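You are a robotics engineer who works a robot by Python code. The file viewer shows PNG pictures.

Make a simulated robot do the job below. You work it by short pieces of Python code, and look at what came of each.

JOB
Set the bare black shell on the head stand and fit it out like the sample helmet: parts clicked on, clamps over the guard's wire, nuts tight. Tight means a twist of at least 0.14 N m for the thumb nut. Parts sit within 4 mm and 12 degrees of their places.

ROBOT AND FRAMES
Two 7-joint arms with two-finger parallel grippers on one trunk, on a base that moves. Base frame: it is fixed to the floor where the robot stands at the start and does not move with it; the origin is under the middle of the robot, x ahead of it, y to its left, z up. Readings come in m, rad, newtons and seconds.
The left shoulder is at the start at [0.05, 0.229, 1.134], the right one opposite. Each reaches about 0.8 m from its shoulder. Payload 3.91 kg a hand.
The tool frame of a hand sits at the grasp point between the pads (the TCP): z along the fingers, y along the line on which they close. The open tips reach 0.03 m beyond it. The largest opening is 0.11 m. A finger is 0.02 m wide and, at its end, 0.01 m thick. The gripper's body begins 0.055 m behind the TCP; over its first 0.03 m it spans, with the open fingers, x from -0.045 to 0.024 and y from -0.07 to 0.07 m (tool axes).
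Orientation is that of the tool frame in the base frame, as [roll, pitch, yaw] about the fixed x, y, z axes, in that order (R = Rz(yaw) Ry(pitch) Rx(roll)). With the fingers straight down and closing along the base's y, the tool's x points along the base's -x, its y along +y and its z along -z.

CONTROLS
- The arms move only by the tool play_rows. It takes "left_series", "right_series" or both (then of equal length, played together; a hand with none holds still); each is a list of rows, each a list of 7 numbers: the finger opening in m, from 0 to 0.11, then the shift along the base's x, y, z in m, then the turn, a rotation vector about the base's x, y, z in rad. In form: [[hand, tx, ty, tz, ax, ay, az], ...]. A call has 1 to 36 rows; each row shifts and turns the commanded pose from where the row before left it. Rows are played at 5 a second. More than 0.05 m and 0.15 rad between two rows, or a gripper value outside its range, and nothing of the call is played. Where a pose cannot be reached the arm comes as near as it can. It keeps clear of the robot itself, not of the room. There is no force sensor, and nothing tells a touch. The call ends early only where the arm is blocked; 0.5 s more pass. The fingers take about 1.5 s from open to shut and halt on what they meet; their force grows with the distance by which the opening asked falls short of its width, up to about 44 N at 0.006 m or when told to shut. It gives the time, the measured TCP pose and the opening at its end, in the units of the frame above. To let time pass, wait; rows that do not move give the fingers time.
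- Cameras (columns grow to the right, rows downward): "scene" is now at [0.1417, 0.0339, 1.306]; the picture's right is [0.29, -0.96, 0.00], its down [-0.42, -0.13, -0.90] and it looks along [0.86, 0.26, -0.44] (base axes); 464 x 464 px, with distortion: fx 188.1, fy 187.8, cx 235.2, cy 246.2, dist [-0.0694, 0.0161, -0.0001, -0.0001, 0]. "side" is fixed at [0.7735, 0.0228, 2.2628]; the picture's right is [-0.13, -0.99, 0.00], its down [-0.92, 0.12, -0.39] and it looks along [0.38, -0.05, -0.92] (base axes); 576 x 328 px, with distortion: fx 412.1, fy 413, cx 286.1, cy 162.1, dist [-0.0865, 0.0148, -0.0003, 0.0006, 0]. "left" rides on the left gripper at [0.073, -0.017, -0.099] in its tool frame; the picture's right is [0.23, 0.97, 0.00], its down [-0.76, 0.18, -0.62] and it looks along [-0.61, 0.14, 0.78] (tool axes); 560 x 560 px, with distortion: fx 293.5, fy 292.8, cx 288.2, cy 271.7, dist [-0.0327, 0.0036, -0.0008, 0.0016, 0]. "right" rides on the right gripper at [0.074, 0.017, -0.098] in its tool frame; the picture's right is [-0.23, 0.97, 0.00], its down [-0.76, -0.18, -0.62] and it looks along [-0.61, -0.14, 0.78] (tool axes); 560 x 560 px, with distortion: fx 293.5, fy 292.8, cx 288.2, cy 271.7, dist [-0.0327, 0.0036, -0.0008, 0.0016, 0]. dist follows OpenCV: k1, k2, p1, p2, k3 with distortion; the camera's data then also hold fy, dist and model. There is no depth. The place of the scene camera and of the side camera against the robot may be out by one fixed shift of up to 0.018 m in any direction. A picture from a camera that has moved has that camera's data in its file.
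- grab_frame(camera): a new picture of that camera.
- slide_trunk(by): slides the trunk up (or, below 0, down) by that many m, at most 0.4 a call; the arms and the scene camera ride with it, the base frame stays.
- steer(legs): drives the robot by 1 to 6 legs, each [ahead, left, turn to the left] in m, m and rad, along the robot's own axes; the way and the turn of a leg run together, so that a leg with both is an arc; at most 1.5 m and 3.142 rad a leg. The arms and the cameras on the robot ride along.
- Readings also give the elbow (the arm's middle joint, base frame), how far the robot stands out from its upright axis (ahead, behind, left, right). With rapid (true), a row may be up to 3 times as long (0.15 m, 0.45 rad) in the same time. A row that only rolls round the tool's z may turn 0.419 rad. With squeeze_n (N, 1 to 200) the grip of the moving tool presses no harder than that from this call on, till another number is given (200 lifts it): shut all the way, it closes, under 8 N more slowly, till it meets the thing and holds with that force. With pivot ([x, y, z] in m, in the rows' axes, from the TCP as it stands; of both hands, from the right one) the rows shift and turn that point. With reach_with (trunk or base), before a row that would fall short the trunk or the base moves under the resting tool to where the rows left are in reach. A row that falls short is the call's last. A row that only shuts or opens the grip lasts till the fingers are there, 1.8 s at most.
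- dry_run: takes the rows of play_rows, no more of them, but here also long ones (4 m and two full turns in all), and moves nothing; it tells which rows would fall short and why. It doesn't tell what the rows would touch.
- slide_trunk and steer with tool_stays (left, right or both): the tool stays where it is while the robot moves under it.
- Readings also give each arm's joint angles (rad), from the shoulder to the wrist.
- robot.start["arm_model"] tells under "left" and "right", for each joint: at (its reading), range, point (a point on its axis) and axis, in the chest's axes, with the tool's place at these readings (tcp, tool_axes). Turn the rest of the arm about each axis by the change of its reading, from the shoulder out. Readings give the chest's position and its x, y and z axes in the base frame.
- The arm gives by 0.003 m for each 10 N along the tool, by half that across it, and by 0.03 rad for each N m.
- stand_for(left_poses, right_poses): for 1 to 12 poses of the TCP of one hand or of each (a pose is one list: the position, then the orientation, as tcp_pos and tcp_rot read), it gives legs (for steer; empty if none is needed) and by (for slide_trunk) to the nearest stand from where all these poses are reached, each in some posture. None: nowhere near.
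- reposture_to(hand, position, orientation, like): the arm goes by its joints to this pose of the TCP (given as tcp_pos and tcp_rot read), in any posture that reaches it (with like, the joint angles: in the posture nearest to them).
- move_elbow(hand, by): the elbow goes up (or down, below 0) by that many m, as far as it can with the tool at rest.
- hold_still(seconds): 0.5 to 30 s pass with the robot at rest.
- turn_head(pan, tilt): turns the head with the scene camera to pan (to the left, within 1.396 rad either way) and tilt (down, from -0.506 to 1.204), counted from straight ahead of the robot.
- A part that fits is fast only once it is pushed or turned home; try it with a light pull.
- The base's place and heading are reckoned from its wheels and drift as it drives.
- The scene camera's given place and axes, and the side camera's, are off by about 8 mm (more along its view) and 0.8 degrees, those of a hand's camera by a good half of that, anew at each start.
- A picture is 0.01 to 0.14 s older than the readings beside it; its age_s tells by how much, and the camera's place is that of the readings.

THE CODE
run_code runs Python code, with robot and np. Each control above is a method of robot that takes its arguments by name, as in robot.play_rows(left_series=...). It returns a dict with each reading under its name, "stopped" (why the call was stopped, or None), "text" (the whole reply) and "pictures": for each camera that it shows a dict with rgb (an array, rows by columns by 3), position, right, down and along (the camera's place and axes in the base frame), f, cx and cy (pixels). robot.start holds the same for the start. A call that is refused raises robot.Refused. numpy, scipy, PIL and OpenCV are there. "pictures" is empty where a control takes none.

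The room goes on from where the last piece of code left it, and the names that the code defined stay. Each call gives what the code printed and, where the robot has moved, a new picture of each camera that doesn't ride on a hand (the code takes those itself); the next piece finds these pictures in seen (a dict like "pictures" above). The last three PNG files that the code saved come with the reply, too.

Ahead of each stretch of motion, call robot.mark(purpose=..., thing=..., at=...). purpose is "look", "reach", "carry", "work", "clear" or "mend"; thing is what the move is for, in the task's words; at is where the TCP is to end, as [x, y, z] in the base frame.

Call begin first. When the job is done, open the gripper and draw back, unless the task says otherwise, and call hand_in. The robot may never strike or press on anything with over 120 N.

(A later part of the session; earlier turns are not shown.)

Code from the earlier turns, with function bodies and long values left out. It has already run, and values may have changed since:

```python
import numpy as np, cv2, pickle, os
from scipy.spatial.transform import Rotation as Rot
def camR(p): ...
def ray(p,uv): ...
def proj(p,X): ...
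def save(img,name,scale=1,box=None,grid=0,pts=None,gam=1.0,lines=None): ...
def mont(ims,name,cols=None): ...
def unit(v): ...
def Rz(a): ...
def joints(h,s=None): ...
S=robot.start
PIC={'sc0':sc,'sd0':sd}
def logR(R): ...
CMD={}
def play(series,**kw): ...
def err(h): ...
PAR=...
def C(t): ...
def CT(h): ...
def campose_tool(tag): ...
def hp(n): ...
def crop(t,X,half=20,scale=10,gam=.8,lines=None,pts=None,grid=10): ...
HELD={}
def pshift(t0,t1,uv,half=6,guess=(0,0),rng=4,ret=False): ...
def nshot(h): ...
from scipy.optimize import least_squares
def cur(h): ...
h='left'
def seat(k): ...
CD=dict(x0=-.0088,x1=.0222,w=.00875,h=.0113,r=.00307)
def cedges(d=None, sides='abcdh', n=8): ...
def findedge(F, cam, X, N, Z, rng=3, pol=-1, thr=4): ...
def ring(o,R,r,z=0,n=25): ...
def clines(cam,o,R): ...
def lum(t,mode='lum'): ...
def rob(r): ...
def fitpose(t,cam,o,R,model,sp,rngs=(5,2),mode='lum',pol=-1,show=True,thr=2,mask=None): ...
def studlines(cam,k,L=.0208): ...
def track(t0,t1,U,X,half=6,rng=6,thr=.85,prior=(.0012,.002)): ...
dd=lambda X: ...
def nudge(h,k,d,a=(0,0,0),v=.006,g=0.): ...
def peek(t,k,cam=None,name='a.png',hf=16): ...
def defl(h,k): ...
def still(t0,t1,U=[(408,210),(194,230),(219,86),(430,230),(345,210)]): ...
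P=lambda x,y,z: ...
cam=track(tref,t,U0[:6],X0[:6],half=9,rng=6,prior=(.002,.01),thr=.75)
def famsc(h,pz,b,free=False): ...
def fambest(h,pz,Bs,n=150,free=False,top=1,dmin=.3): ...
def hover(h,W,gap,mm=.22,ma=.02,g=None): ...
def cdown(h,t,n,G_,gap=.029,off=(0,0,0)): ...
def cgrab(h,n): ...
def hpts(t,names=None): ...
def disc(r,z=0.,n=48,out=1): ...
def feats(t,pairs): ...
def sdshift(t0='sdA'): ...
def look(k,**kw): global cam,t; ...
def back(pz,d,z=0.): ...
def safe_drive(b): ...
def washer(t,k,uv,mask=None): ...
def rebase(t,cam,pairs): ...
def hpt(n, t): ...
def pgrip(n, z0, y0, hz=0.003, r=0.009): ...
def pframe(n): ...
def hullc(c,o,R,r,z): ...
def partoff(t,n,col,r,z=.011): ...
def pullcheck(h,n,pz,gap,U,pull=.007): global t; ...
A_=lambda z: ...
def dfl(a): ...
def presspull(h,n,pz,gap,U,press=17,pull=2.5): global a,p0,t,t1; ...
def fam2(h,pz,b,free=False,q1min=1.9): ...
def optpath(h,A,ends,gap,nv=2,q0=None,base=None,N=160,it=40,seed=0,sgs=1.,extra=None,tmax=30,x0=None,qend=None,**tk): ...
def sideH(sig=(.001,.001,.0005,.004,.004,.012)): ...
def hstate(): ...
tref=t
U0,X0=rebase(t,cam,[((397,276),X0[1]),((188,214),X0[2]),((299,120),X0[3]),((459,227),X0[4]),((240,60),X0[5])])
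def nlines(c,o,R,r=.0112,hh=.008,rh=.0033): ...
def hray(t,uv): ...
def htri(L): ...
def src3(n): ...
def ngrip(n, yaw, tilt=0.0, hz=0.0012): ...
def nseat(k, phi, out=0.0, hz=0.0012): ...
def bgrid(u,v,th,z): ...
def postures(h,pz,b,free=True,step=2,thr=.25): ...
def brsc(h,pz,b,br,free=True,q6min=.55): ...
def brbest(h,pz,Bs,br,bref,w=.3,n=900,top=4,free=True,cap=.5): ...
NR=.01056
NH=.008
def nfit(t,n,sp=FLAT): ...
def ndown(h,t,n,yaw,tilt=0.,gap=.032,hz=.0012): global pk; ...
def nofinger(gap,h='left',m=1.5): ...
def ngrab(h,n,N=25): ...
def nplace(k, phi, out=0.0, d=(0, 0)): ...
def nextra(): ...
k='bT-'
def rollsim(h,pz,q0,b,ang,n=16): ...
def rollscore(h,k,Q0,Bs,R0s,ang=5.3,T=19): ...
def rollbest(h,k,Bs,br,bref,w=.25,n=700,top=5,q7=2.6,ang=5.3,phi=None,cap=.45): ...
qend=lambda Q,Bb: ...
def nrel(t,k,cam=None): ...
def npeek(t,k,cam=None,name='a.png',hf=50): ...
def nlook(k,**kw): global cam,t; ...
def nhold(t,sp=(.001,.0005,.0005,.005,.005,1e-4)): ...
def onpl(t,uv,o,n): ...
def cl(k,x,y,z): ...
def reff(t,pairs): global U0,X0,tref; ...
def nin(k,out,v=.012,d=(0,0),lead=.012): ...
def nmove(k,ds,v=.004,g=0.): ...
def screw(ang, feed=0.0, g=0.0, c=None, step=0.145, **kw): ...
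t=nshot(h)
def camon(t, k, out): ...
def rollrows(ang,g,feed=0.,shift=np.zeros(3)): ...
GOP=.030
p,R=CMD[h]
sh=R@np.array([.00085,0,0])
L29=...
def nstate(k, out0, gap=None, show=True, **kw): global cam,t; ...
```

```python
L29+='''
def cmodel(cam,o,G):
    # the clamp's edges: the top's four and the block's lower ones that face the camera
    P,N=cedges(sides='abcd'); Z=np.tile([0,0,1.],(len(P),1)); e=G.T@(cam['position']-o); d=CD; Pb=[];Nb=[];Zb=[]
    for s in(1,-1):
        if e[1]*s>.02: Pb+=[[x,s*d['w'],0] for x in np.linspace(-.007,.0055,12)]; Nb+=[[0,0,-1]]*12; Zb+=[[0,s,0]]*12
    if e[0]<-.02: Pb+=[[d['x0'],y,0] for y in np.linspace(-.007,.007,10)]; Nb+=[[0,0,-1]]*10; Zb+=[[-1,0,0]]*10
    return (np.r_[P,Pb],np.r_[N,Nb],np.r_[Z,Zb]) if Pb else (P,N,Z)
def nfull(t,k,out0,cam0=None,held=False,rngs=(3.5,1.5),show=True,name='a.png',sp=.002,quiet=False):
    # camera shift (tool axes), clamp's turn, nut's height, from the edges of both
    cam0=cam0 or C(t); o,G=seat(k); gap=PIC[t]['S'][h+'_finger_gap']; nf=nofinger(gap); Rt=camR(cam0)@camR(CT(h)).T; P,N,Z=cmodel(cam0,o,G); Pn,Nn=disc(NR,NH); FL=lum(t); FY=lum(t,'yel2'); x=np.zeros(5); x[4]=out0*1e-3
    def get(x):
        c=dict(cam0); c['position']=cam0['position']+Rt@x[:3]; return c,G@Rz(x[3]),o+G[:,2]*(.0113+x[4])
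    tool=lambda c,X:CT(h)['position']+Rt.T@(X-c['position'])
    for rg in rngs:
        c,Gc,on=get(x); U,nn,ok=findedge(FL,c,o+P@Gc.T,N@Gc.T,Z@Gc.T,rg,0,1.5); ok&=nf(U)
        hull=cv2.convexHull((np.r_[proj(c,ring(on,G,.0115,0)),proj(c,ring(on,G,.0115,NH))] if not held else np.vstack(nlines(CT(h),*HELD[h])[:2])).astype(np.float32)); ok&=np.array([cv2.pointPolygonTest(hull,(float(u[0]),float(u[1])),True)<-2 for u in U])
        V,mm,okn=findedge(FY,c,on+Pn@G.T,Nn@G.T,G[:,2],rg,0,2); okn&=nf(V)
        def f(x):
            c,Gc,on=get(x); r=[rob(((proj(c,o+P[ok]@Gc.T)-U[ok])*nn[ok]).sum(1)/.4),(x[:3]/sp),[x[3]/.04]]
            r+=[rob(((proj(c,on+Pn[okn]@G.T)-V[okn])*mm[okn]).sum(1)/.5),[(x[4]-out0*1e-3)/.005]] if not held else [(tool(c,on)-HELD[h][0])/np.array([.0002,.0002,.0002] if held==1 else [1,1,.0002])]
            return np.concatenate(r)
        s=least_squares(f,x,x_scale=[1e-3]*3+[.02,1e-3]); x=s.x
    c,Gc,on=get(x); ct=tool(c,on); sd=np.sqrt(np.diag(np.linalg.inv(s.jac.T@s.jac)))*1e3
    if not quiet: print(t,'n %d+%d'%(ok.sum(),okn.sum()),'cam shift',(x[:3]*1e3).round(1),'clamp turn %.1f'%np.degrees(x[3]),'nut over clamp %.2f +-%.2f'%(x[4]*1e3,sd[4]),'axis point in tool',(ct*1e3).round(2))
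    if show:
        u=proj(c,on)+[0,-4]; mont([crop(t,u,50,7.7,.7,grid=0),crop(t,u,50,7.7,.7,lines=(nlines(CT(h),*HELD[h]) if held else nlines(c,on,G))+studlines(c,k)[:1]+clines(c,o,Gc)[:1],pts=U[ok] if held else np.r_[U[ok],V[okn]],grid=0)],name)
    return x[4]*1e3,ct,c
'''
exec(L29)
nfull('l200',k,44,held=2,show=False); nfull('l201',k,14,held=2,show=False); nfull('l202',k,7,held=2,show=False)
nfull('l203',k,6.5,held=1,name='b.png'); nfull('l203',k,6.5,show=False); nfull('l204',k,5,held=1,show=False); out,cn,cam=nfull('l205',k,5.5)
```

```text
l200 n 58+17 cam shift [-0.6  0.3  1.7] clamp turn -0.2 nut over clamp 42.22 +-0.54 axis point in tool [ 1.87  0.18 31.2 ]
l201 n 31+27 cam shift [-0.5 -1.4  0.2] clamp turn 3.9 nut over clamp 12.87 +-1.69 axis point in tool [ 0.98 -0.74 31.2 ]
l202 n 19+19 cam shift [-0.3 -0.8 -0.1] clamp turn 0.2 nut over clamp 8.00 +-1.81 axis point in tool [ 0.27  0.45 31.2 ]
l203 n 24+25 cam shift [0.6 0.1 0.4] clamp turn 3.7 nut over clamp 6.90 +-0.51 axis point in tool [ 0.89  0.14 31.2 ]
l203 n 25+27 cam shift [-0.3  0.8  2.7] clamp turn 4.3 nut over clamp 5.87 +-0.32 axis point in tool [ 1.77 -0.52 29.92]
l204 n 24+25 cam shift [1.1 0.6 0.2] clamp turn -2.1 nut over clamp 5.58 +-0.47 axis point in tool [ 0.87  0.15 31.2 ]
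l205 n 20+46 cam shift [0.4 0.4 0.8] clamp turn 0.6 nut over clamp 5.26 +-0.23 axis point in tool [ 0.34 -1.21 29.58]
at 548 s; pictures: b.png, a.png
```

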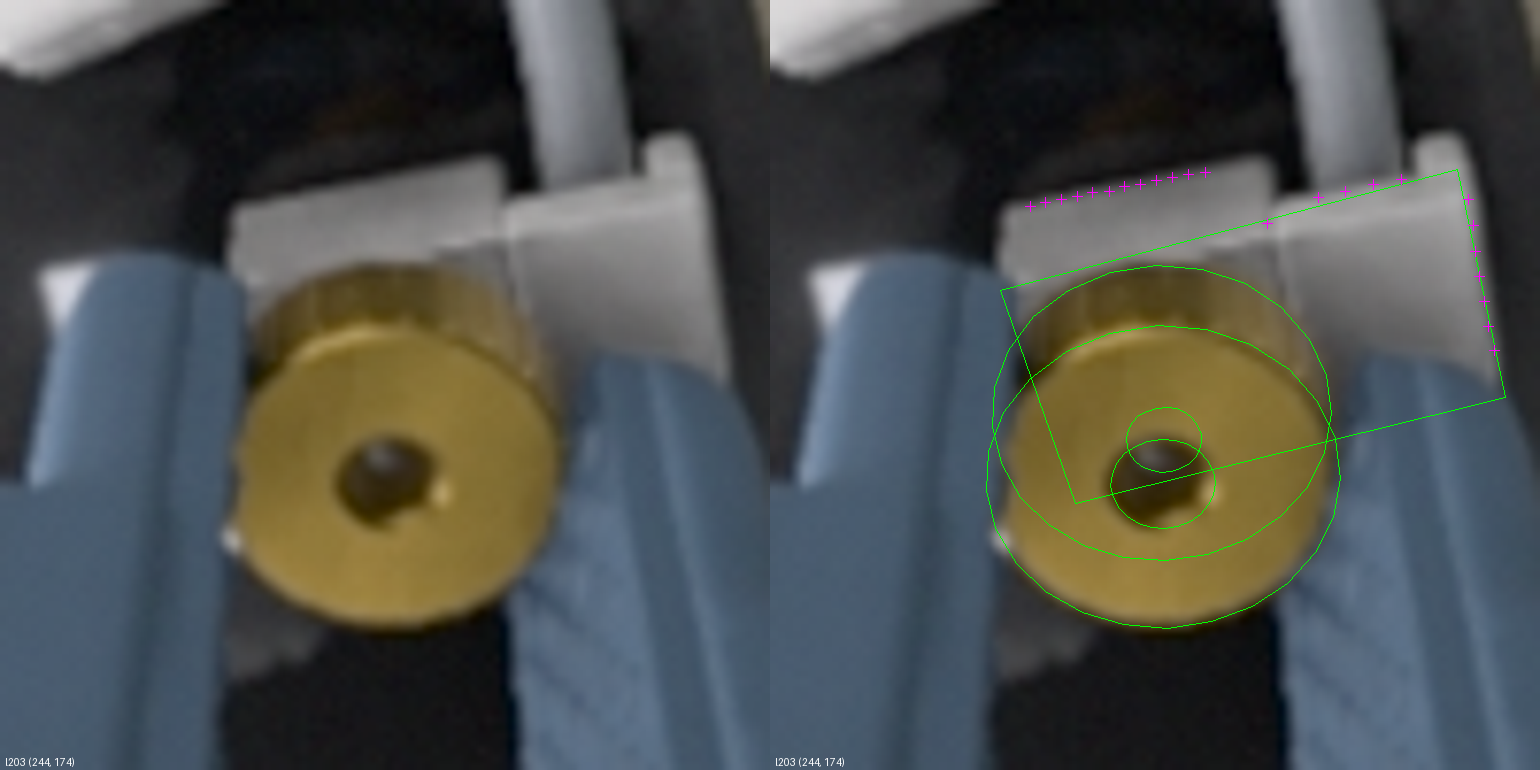

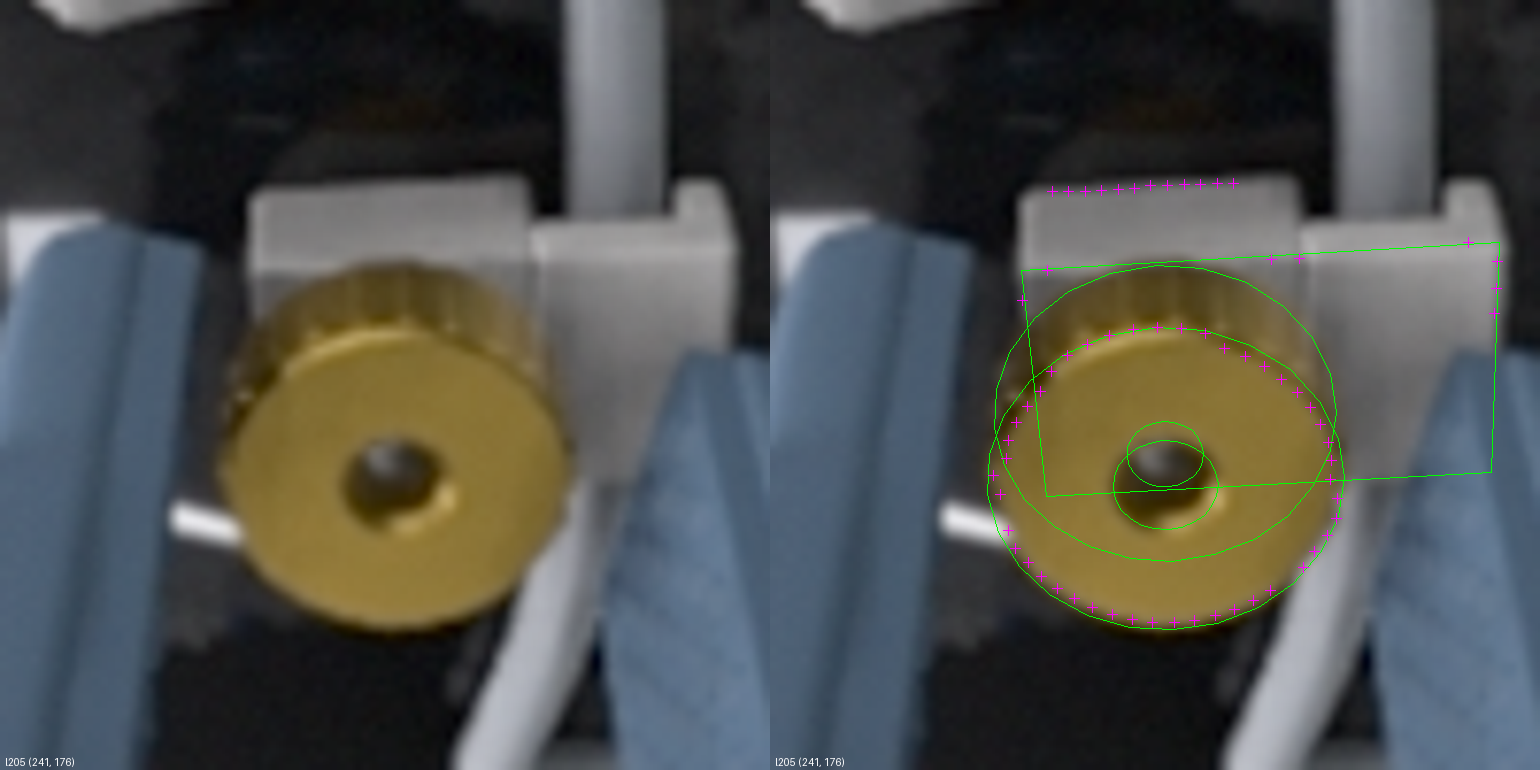

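```python
L29+='''
def stroke(ang,feed,corr=(0,0,0),N=25,back=True):
    sh=CMD[h][1]@np.array(corr,float)*1e-3
    play({h:([[GOP-.0035,*map(float,sh),0,0,0]] if np.any(corr) else[])+[[0.,0,0,0,0,0,0]]+rollrows(ang,0.,feed)},squeeze_n=N); g=S[h+'_finger_gap']; err(h); tt=nshot(h); sdshift()
    if back: unwind(ang)
    return tt
def unwind(ang,corr=(0,0,0)):
    sh=CMD[h][1]@Rz(-ang)@np.array(corr,float)*1e-3; play({h:[[GOP,0,0,0,0,0,0]]+rollrows(-ang,GOP,0,sh)}); err(h)
'''
exec(L29); open('lib29.py','w').write(L29)
tA=t; te=stroke(5.2,.0006,(0.2,-.8,-.5))
t=nshot(h); out,cn,cam=nfull(t,k,4.4); sdshift()
```

```text
left at [0.8489 0.3913 1.1544] meas-cmd mm [ 0.1  1.2 -0.3] deg [-0.23 -0.06  0.04] gap 0.0201 q [ 1.9   0.78  1.38  1.57  2.41  1.71 -2.4 ] elb [0.58 0.21 1.25] cz 1.1803
shell in side view mm [[0.5, -0.4], [0.5, -0.1], [0.6, -0.2]]
left at [0.8487 0.3914 1.1545] meas-cmd mm [-0.1  1.3 -0.2] deg [-0.12 -0.01  0.08] gap 0.0305 q [2.65 0.69 1.47 1.57 1.86 1.22 2.49] elb [0.53 0.29 1.38] cz 1.1812
l207 n 17+48 cam shift [-0.1 -0.1  1.4] clamp turn -0.0 nut over clamp 4.52 +-0.24 axis point in tool [ 0.81  0.34 30.73]
shell in side view mm [[0.5, -0.3], [0.4, -0.2], [0.6, -0.2]]
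at 556 s; pictures: scene, side, a.png
```

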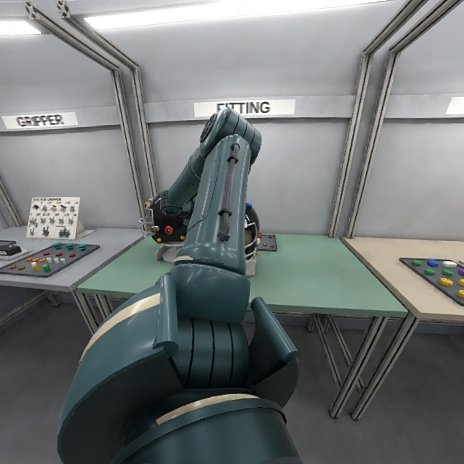

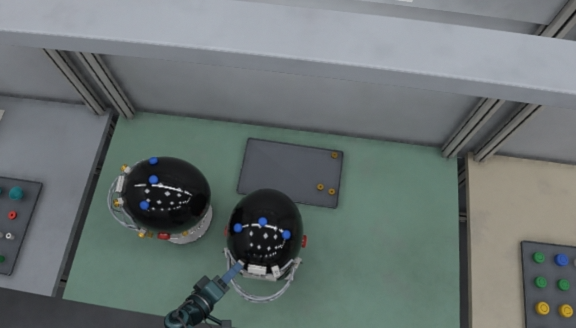

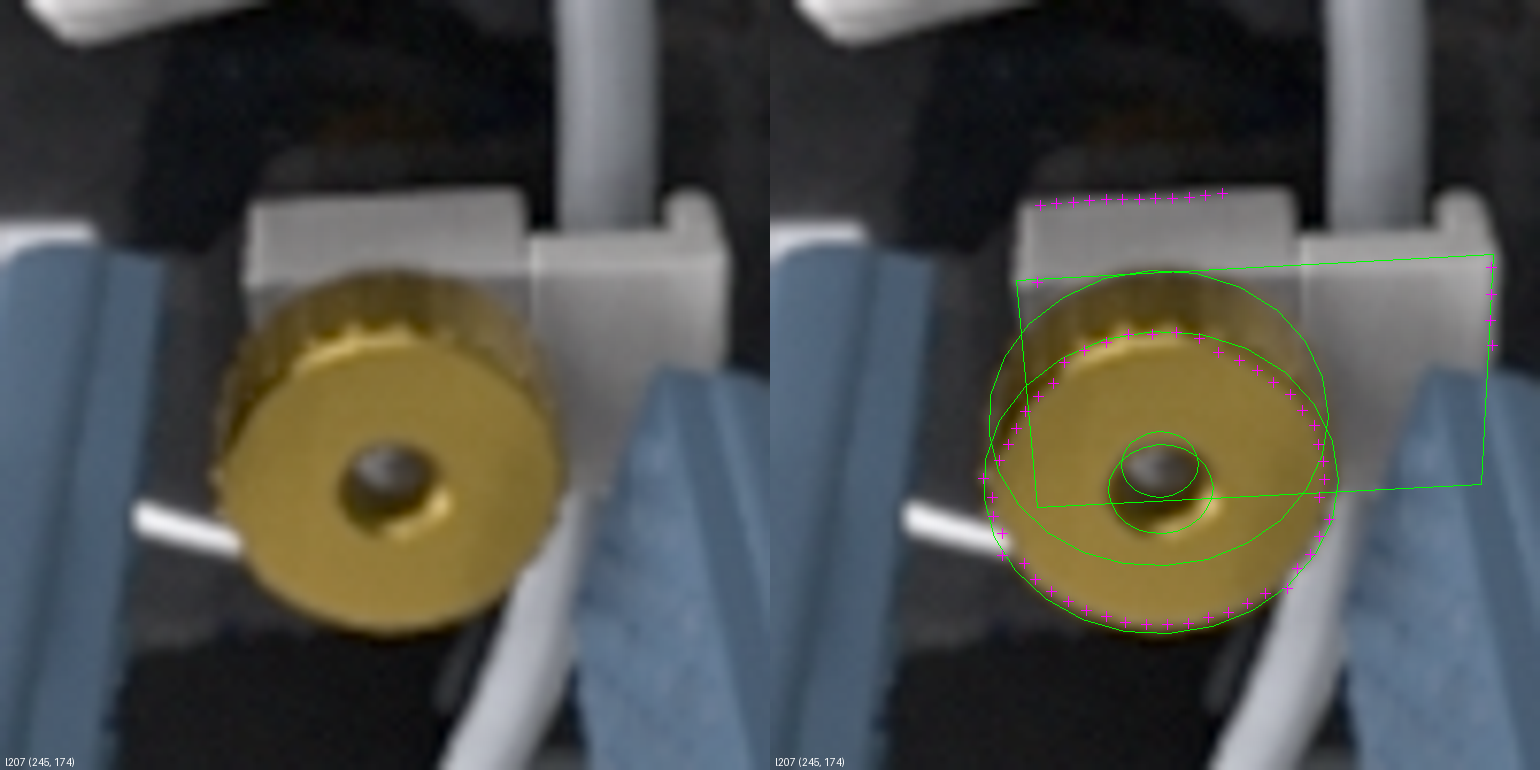

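```python
L29+='''
def rundown(k,out,n,ang,first=None,stop=1.1,zt=31.2):
    global t,cam,cn
    for i in range(n):
        a=first if(i==0 and first) else ang; adv=a/(2*np.pi)*PITCH; fz=float(np.clip(adv+(cn[2]*1e3-zt)*.5,0,1.3))
        play({h:[[0.,0,0,0,0,0,0]]+rollrows(a,0.,fz*1e-3)},squeeze_n=25); q=joints(h); g=S[h+'_finger_gap']; nshot(h)
        cr=np.r_[np.where(np.abs(cn[:2])>.0007,cn[:2]*500,0),0]; sh=CMD[h][1]@Rz(-ang)@cr*1e-3
        r=play({h:[[GOP,0,0,0,0,0,0]]+rollrows(-ang,GOP,0,sh)}); t=nshot(h); print('end q',q.round(2),'gap',g,'| start q',joints(h).round(2))
        o2,cn,cam=nfull(t,k,out-adv); sdshift(); d=out-o2; out=o2
        if out<stop or d<.15 or r.get('stopped') or np.abs(cn[:2]).max()>.002: break
    return out
'''
exec(L29); PITCH=.8
out=rundown(k,out,4,5.85,first=5.55)
```

```text
end q [ 1.81  0.78  1.38  1.58  2.48  1.75 -2.7 ] gap 0.0202 | start q [2.69 0.69 1.47 1.57 1.84 1.19 2.78]
l209 n 25+45 cam shift [ 0.6 -0.8 -1.5] clamp turn 4.5 nut over clamp 5.24 +-0.27 axis point in tool [-0.99  0.73 32.2 ]
shell in side view mm [[0.5, -0.3], [0.5, -0.1], [0.5, -0.4]]
at 564 s; pictures: scene, side, a.png
```

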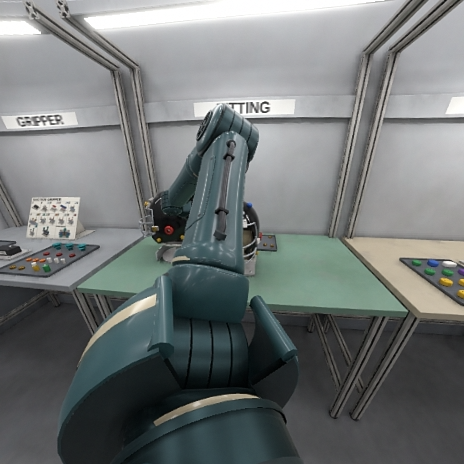

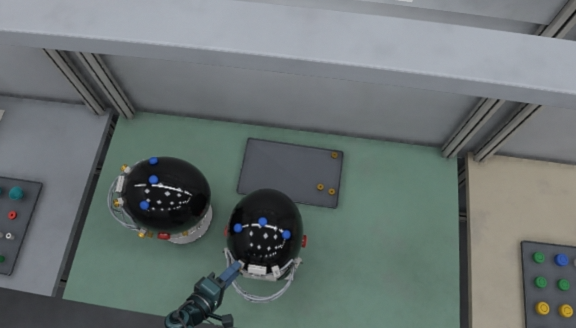

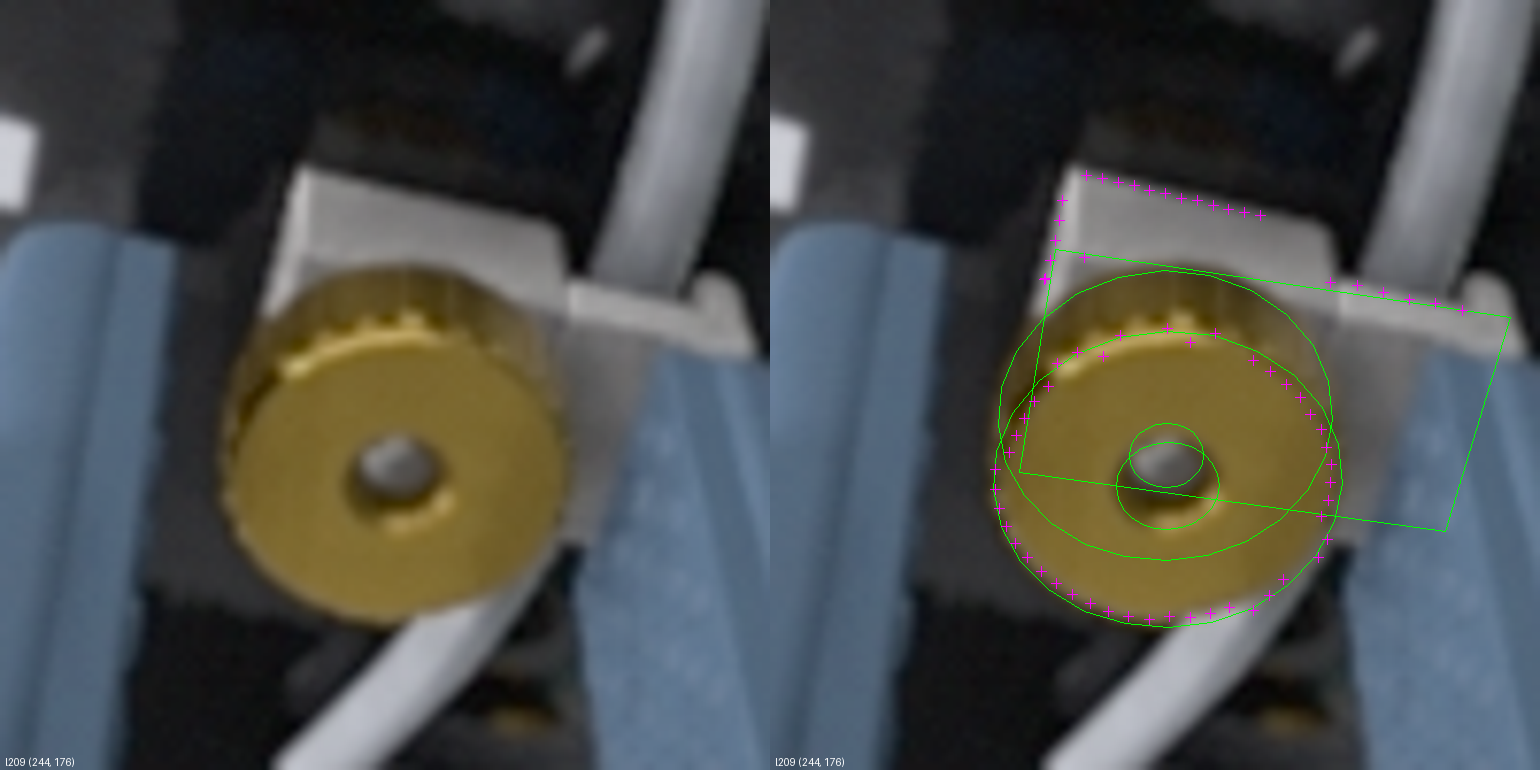

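```python
L29+='''
def cmodel(cam,o,G):
    # only edges that stand against the dark shell: the top's far ones and the lower ones of the faces toward the camera
    e=G.T@(cam['position']-o); d=CD; sides=('a' if e[0]>-.006 else '')+('b' if e[0]<.02 else '')+('c' if e[1]<.008 else '')+('d' if e[1]>-.008 else '')
    P,N=cedges(sides=sides); Z=np.tile([0,0,1.],(len(P),1)); Pb=[];Nb=[];Zb=[]
    for s in(1,-1):
        if e[1]*s>.008: Pb+=[[x,s*d['w'],0] for x in np.linspace(-.007,.0055,12)]; Nb+=[[0,0,-1]]*12; Zb+=[[0,s,0]]*12
    if e[0]<-.012: Pb+=[[d['x0'],y,0] for y in np.linspace(-.007,.007,10)]; Nb+=[[0,0,-1]]*10; Zb+=[[-1,0,0]]*10
    return (np.r_[P,Pb],np.r_[N,Nb],np.r_[Z,Zb]) if Pb else (P,N,Z)
'''
exec(L29)
nfull('l203',k,6.5,show=False); nfull('l205',k,5.3,show=False); nfull('l207',k,4.5,show=False); out,cn,cam=nfull('l209',k,3.8)
```

```text
l203 n 18+27 cam shift [-0.2  0.8  3. ] clamp turn -0.4 nut over clamp 5.31 +-0.30 axis point in tool [ 1.61 -0.56 30.16]
l205 n 16+46 cam shift [0.5 0.4 0.6] clamp turn 0.7 nut over clamp 5.37 +-0.24 axis point in tool [ 0.29 -1.19 29.66]
l207 n 15+48 cam shift [ 0.1 -0.2  1. ] clamp turn -0.4 nut over clamp 4.65 +-0.24 axis point in tool [ 0.61  0.38 31.02]
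l209 n 17+46 cam shift [ 0.5 -0.7 -0.6] clamp turn -0.6 nut over clamp 4.58 +-0.27 axis point in tool [-0.84  0.65 31.99]
at 564 s; pictures: a.png
```

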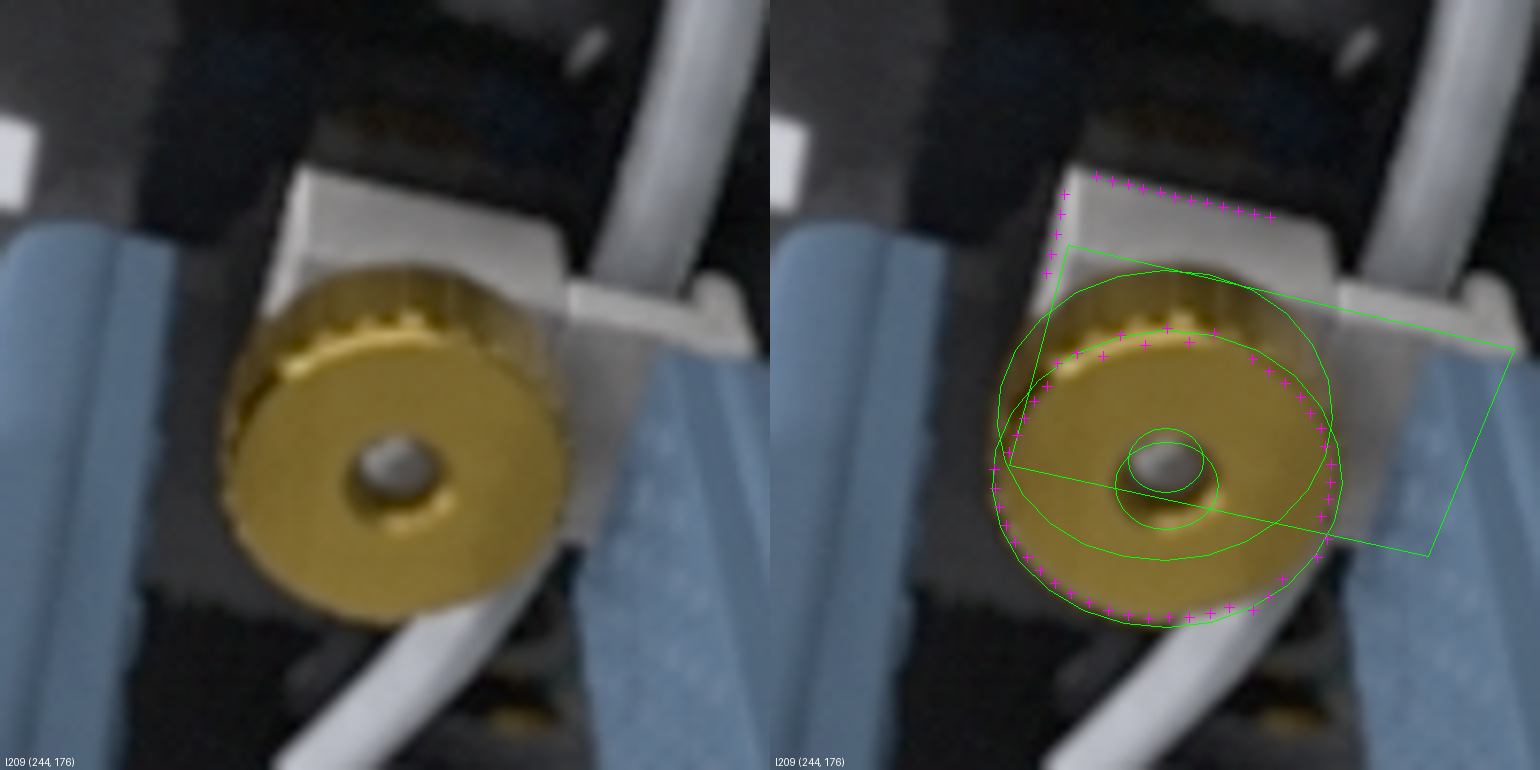

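```python
cs={'l203':(294.2,236.6),'l205':(292,238.6),'l207':(295.2,237.3),'l209':(295.5,238.5)}
mont([crop(x,u,12,16,.7,grid=0) for x,u in cs.items()],'a.png')
```

```text
at 564 s; pictures: a.png
```

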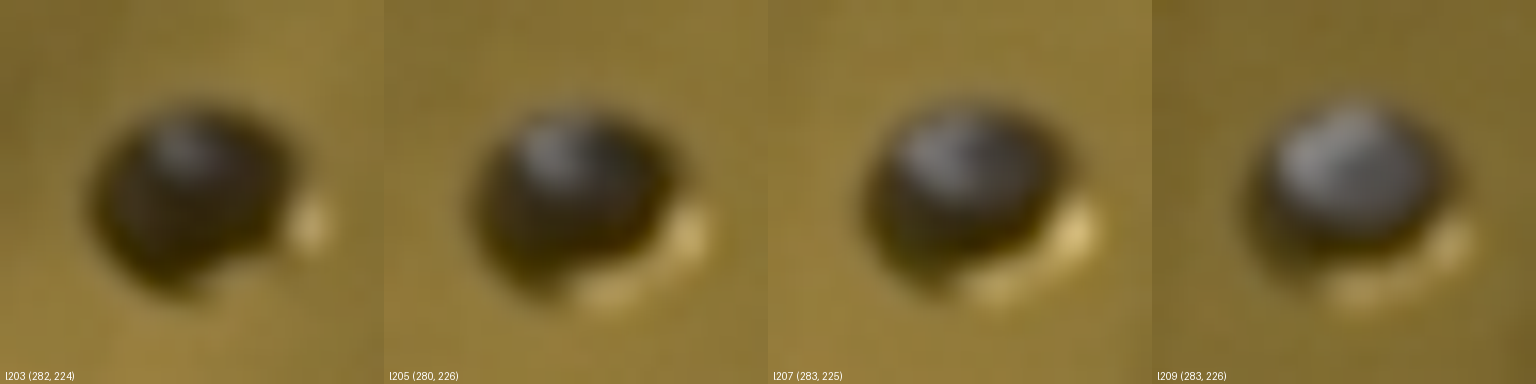

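```python
L29+='''
def turn(a,fz,N=25):
    r=play({h:[[0.,0,0,0,0,0,0]]+rollrows(a,0.,fz*1e-3)},squeeze_n=N); tt=nshot(h); print(tt,'end q',joints(h).round(2),'gap',S[h+'_finger_gap']); sdshift(); assert not r.get('stopped'); return tt
def rewind(a,corr=(0,0,0)):
    sh=CMD[h][1]@Rz(-a)@np.array(corr,float)*1e-3; r=play({h:[[GOP,0,0,0,0,0,0]]+rollrows(-a,GOP,0,sh)}); tt=nshot(h); print(tt,'start q',joints(h).round(2)); assert not r.get('stopped'); return tt
def holes(ts,name='b.png'): mont([crop(x,(294.5,237),30,min(8,1536/60/len(ts)),.7,grid=0) for x in ts],name)
'''
exec(L29); PITCH=1.25
ts=[t]
for i in range(2):
    te=turn(5.85,1.0); t=rewind(5.85); ts.append(t)
out,cn,cam=nfull(t,k,1.2); holes(ts)
```

```text
l210 end q [ 1.81  0.78  1.38  1.58  2.48  1.74 -2.7 ] gap 0.0209
shell in side view mm [[0.6, -0.7], [0.7, -0.3], [0.9, -0.6]]
l211 start q [2.68 0.68 1.47 1.58 1.85 1.19 2.78]
l212 end q [ 1.81  0.79  1.38  1.57  2.48  1.75 -2.7 ] gap 0.0201
shell in side view mm [[0.6, -0.4], [0.4, -0.3], [0.8, -0.3]]
l213 start q [2.68 0.68 1.47 1.57 1.85 1.19 2.79]
l213 n 17+45 cam shift [0.3 1.  0.2] clamp turn -0.9 nut over clamp 3.11 +-0.28 axis point in tool [-0.5   0.9  33.25]
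at 580 s; pictures: scene, side, a.png, b.png
```

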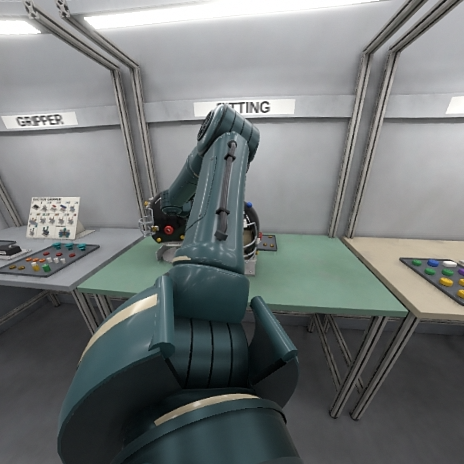

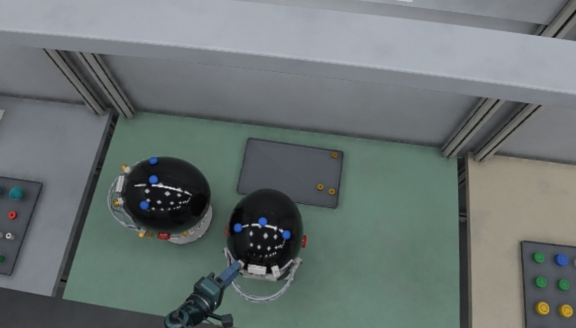

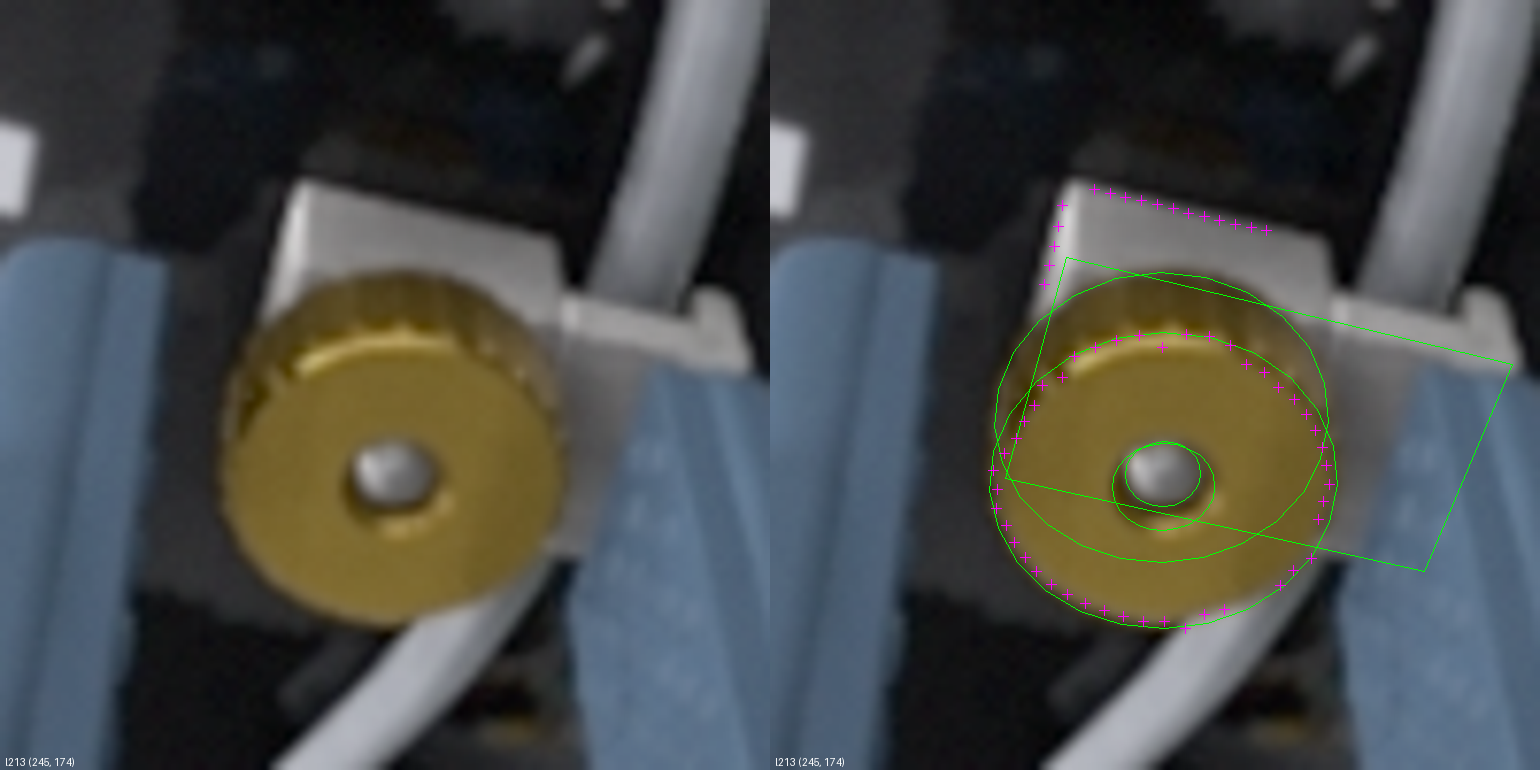

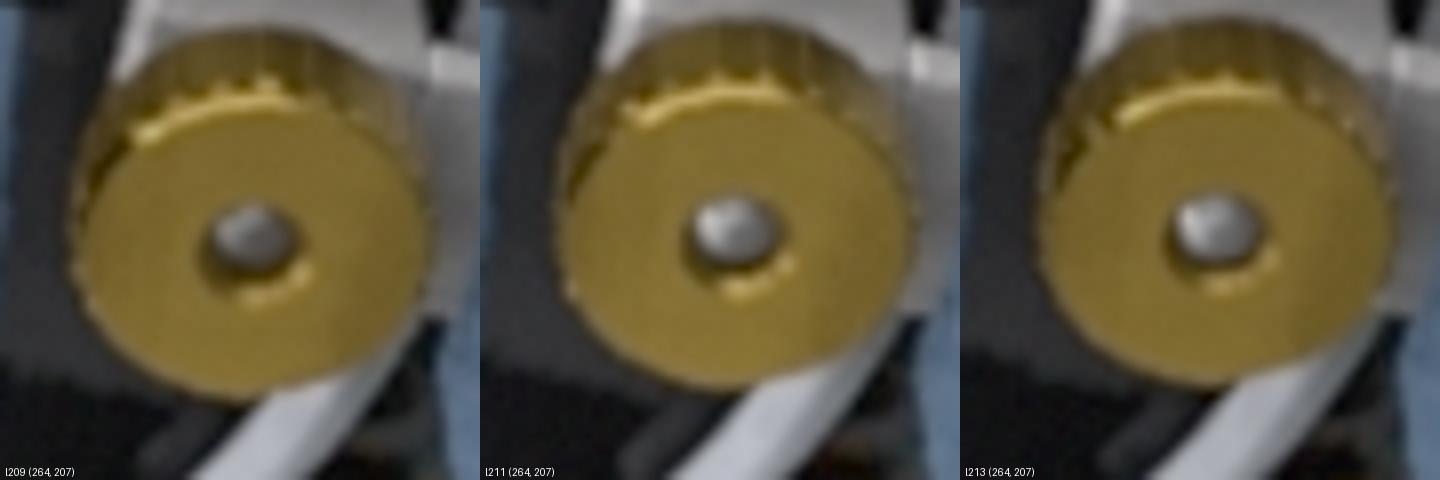

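```python
L29+='''
def nadv(t0,t1,cl_,nut_,sc=1.06):
    a=np.mean([pshift(t0,t1,u,7) for u in cl_],0); b=np.mean([pshift(t0,t1,u,6) for u in nut_],0); print(t0,t1,'clamp',a.round(2),'nut',b.round(2),'advance %.2f mm'%((a-b)[1]/sc)); return (a-b)[1]/sc
'''
exec(L29)
CLP=[(284,199),(336,214)]; NTP=[(280,251),(290,255),(278,243)]
for a_,b_ in[('l209','l211'),('l211','l213')]: nadv(a_,b_,CLP,NTP)
nadv('l205','l207',[(275,201),(333,201)],[(280,251),(290,256)])
for x in['l207','l209','l211','l213']: nfull(x,k,3.5,show=False)
```

```text
l209 l211 clamp [ 0.57 -0.2 ] nut [ 0.69 -1.33] advance 1.06 mm
l211 l213 clamp [0.04 0.04] nut [ 0.34 -0.5 ] advance 0.50 mm
l205 l207 clamp [ 3.31 -0.45] nut [ 3.21 -1.65] advance 1.13 mm
l207 n 15+47 cam shift [ 0.1 -0.2  0.9] clamp turn -0.4 nut over clamp 4.66 +-0.24 axis point in tool [ 0.58  0.42 31.09]
l209 n 18+43 cam shift [ 0.5 -0.7 -0.7] clamp turn -0.6 nut over clamp 4.57 +-0.28 axis point in tool [-0.87  0.64 32.06]
l211 n 17+47 cam shift [ 0.5 -0.5  0.5] clamp turn -0.5 nut over clamp 3.46 +-0.28 axis point in tool [-0.57  0.78 32.98]
l213 n 17+45 cam shift [0.3 1.  0.1] clamp turn -0.9 nut over clamp 3.13 +-0.28 axis point in tool [-0.53  0.91 33.29]
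at 580 s; pictures: none, as the robot has not moved
```

```python
mont([crop(x,(294.5,225),45,5.6,.7,grid=0) for x in['l208','l210','l212']],'a.png')
best=[]
for x,p in PIC.items():
    if p['cam'] in('left','right') and 'rgb' in p:
        try: c_=C(x)
        except Exception: continue
        for n in('mNS','mNT'):
            X=PAR['p',n]; d=X-c_['position']
            if d@c_['along']<=0: continue
            u=proj(c_,X)
            if 15<u[0]<545 and 15<u[1]<300: best.append((round(float(np.linalg.norm(d)),3),x,n,u.round()))
best.sort(key=lambda x:x[0]); print(best[:10])
mont([crop(x,u,28,6.8,.7,grid=0) for d,x,n,u in best[:8]],'b.png',cols=4)
```

```text
[(0.364, 'l27', 'mNS', array([536., 205.])), (0.366, 'l28', 'mNS', array([535., 205.])), (0.407, 'l142', 'mNS', array([134.,  79.])), (0.42, 'l29', 'mNS', array([498., 174.])), (0.448, 'l123', 'mNS', array([156., 217.])), (0.449, 'l123', 'mNT', array([ 70., 135.])), (0.451, 'l26', 'mNT', array([476., 229.])), (0.463, 'l27', 'mNT', array([459., 250.])), (0.465, 'l28', 'mNT', array([459., 249.])), (0.518, 'r61', 'mNS', array([ 48., 242.]))]
at 580 s; pictures: a.png, b.png
```

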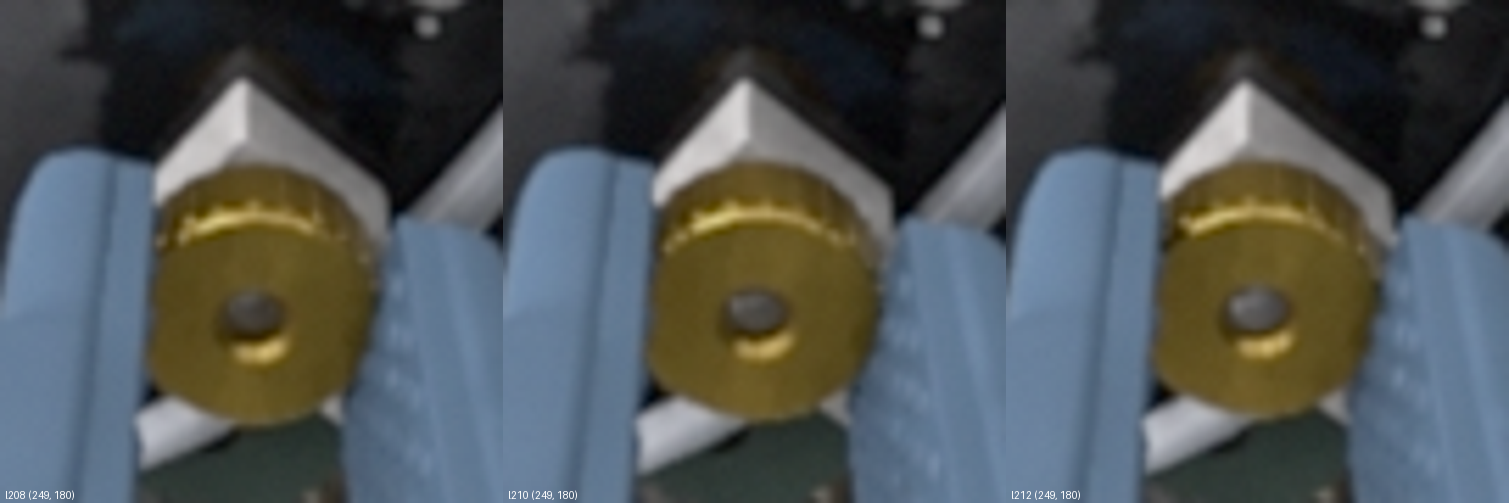

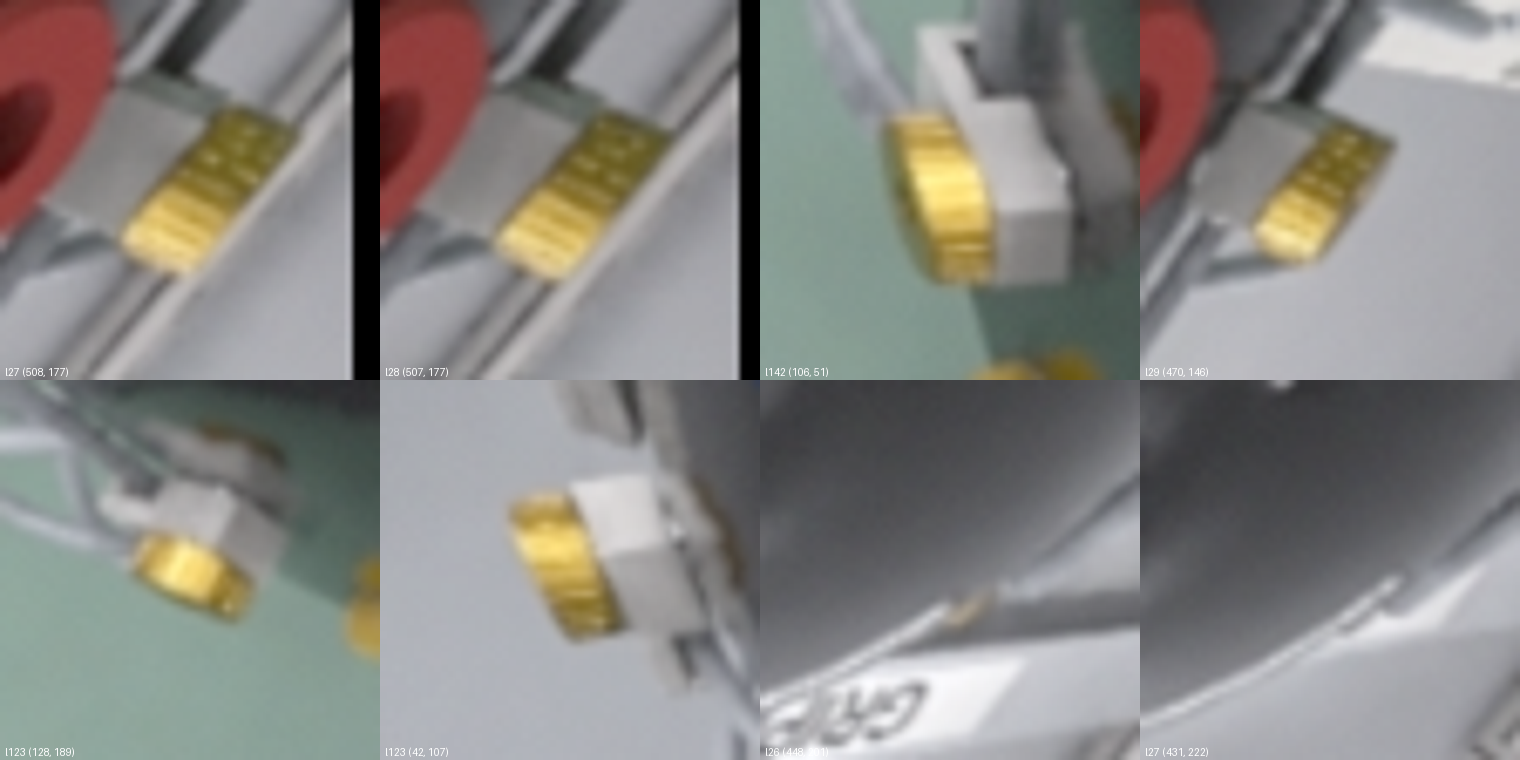

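```python
L29+='''
def rollerr(x):
    p=PIC[x]; R=Rot.from_euler('xyz',p['S'][h+'_tcp_rot']).as_matrix(); Rc=p['cmd'][h][1]; return np.degrees(logR(Rc.T@R))
def imrot(t0,t1,U,half=10,rng=6):
    # turn of the camera between two pictures, in tool axes, from far features
    c=CT(h); A=[];Bv=[]
    for u in U:
        u=np.array(u,float); d,m=pshift(t0,t1,u,half,(0,0),rng,True)
        if m>.85: A.append(unit(ray(c,u)[1])); Bv.append(unit(ray(c,u+d)[1])); print(d.round(1),end=' ')
    Q=Rot.align_vectors(A,Bv)[0]; print(); return np.degrees(Q.as_rotvec())
'''
exec(L29)
for x in['l204','l206','l208','l210','l212','l205','l207','l209','l211','l213']: print(x,rollerr(x).round(2),PIC[x]['S']['left_joint angles'])
save(PIC['l212'],'a.png',2,gam=.7,grid=40)
```

```text
l204 [ 0.16 -0.12  0.05] [1.909, 0.775, 1.381, 1.571, 2.402, 1.7, -2.414]
l206 [ 0.09  0.16 -0.16] [1.899, 0.777, 1.379, 1.571, 2.414, 1.712, -2.4]
l208 [ 0.09 -0.22 -0.14] [1.806, 0.785, 1.382, 1.576, 2.485, 1.747, -2.702]
l210 [ 0.16 -0.38 -0.17] [1.813, 0.78, 1.377, 1.58, 2.48, 1.742, -2.702]
l212 [ 0.04 -0.01 -0.28] [1.81, 0.787, 1.375, 1.573, 2.485, 1.751, -2.697]
l205 [ 0.35 -0.26 -0.31] [2.662, 0.689, 1.47, 1.574, 1.864, 1.21, 2.482]
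l207 [ 0.07 -0.04 -0.13] [2.653, 0.688, 1.466, 1.571, 1.859, 1.215, 2.491]
l209 [ 0.08  0.08 -0.19] [2.686, 0.686, 1.473, 1.573, 1.84, 1.189, 2.782]
l211 [ 0.39 -0.25 -0.43] [2.683, 0.681, 1.473, 1.581, 1.852, 1.189, 2.779]
l213 [ 0.15 -0.12 -0.17] [2.677, 0.681, 1.47, 1.573, 1.847, 1.194, 2.787]
at 580 s; pictures: a.png
```

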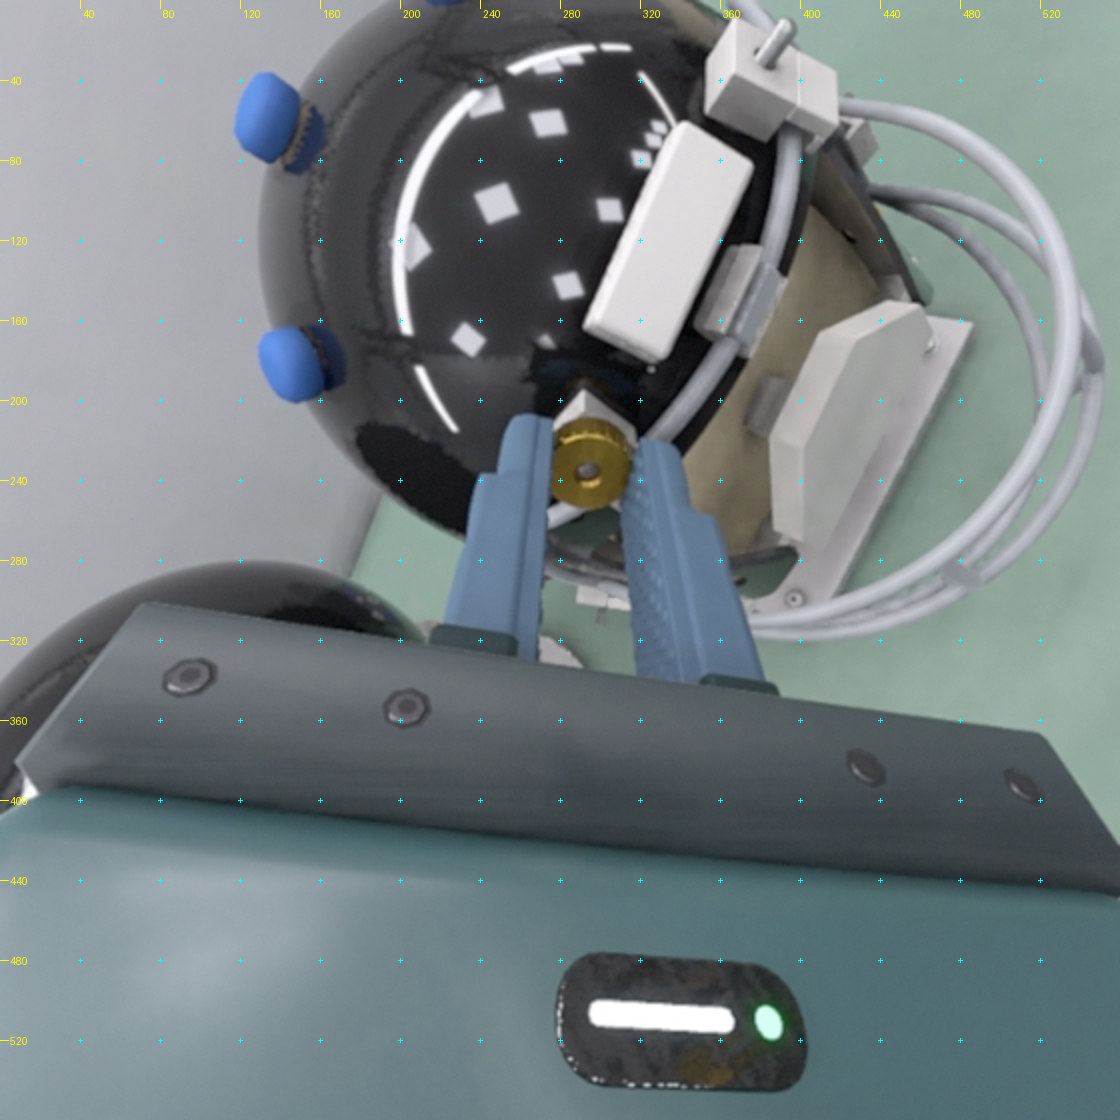

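```python
UF=[(484,163),(397,299),(445,150),(400,272)]; UH=[(133,40),(150,200),(393,10),(375,82),(480,288),(545,185),(293,163)]
for a_,b_ in[('l208','l210'),('l210','l212')]:
    print(a_,b_,'stand',[pshift(a_,b_,u,8).round(2).tolist() for u in UF]); print('   shell',[pshift(a_,b_,u,8).round(2).tolist() for u in UH]); print('   nut',[pshift(a_,b_,u,6).round(2).tolist() for u in[(294,252),(294,242),(294,210)]],'clamp',pshift(a_,b_,(293,197),5).round(2))
```

```text
l208 l210 stand [[1.9, -2.23], [2.42, -0.56], [1.46, -1.95], [1.6, -0.65]]
   shell [[-0.35, 1.36], [1.02, 0.82], [-0.58, -1.86], [-0.59, -0.9], [1.77, -0.72], [2.23, -2.05], [-0.32, 0.14]]
   nut [[1.49, -0.65], [-0.07, -0.55], [0.27, -0.4]] clamp [-0.15  0.1 ]
l210 l212 stand [[-0.86, -0.41], [0.63, -0.31], [-1.43, -0.71], [0.18, -0.36]]
   shell [[0.27, 3.08], [0.54, 1.28], [-2.56, 1.75], [-1.94, 1.03], [-0.29, -1.16], [-1.72, -0.96], [-0.67, 0.47]]
   nut [[0.69, -0.31], [-0.5, -0.38], [-0.38, -0.2]] clamp [-0.36  0.36]
at 580 s; pictures: none, as the robot has not moved
```

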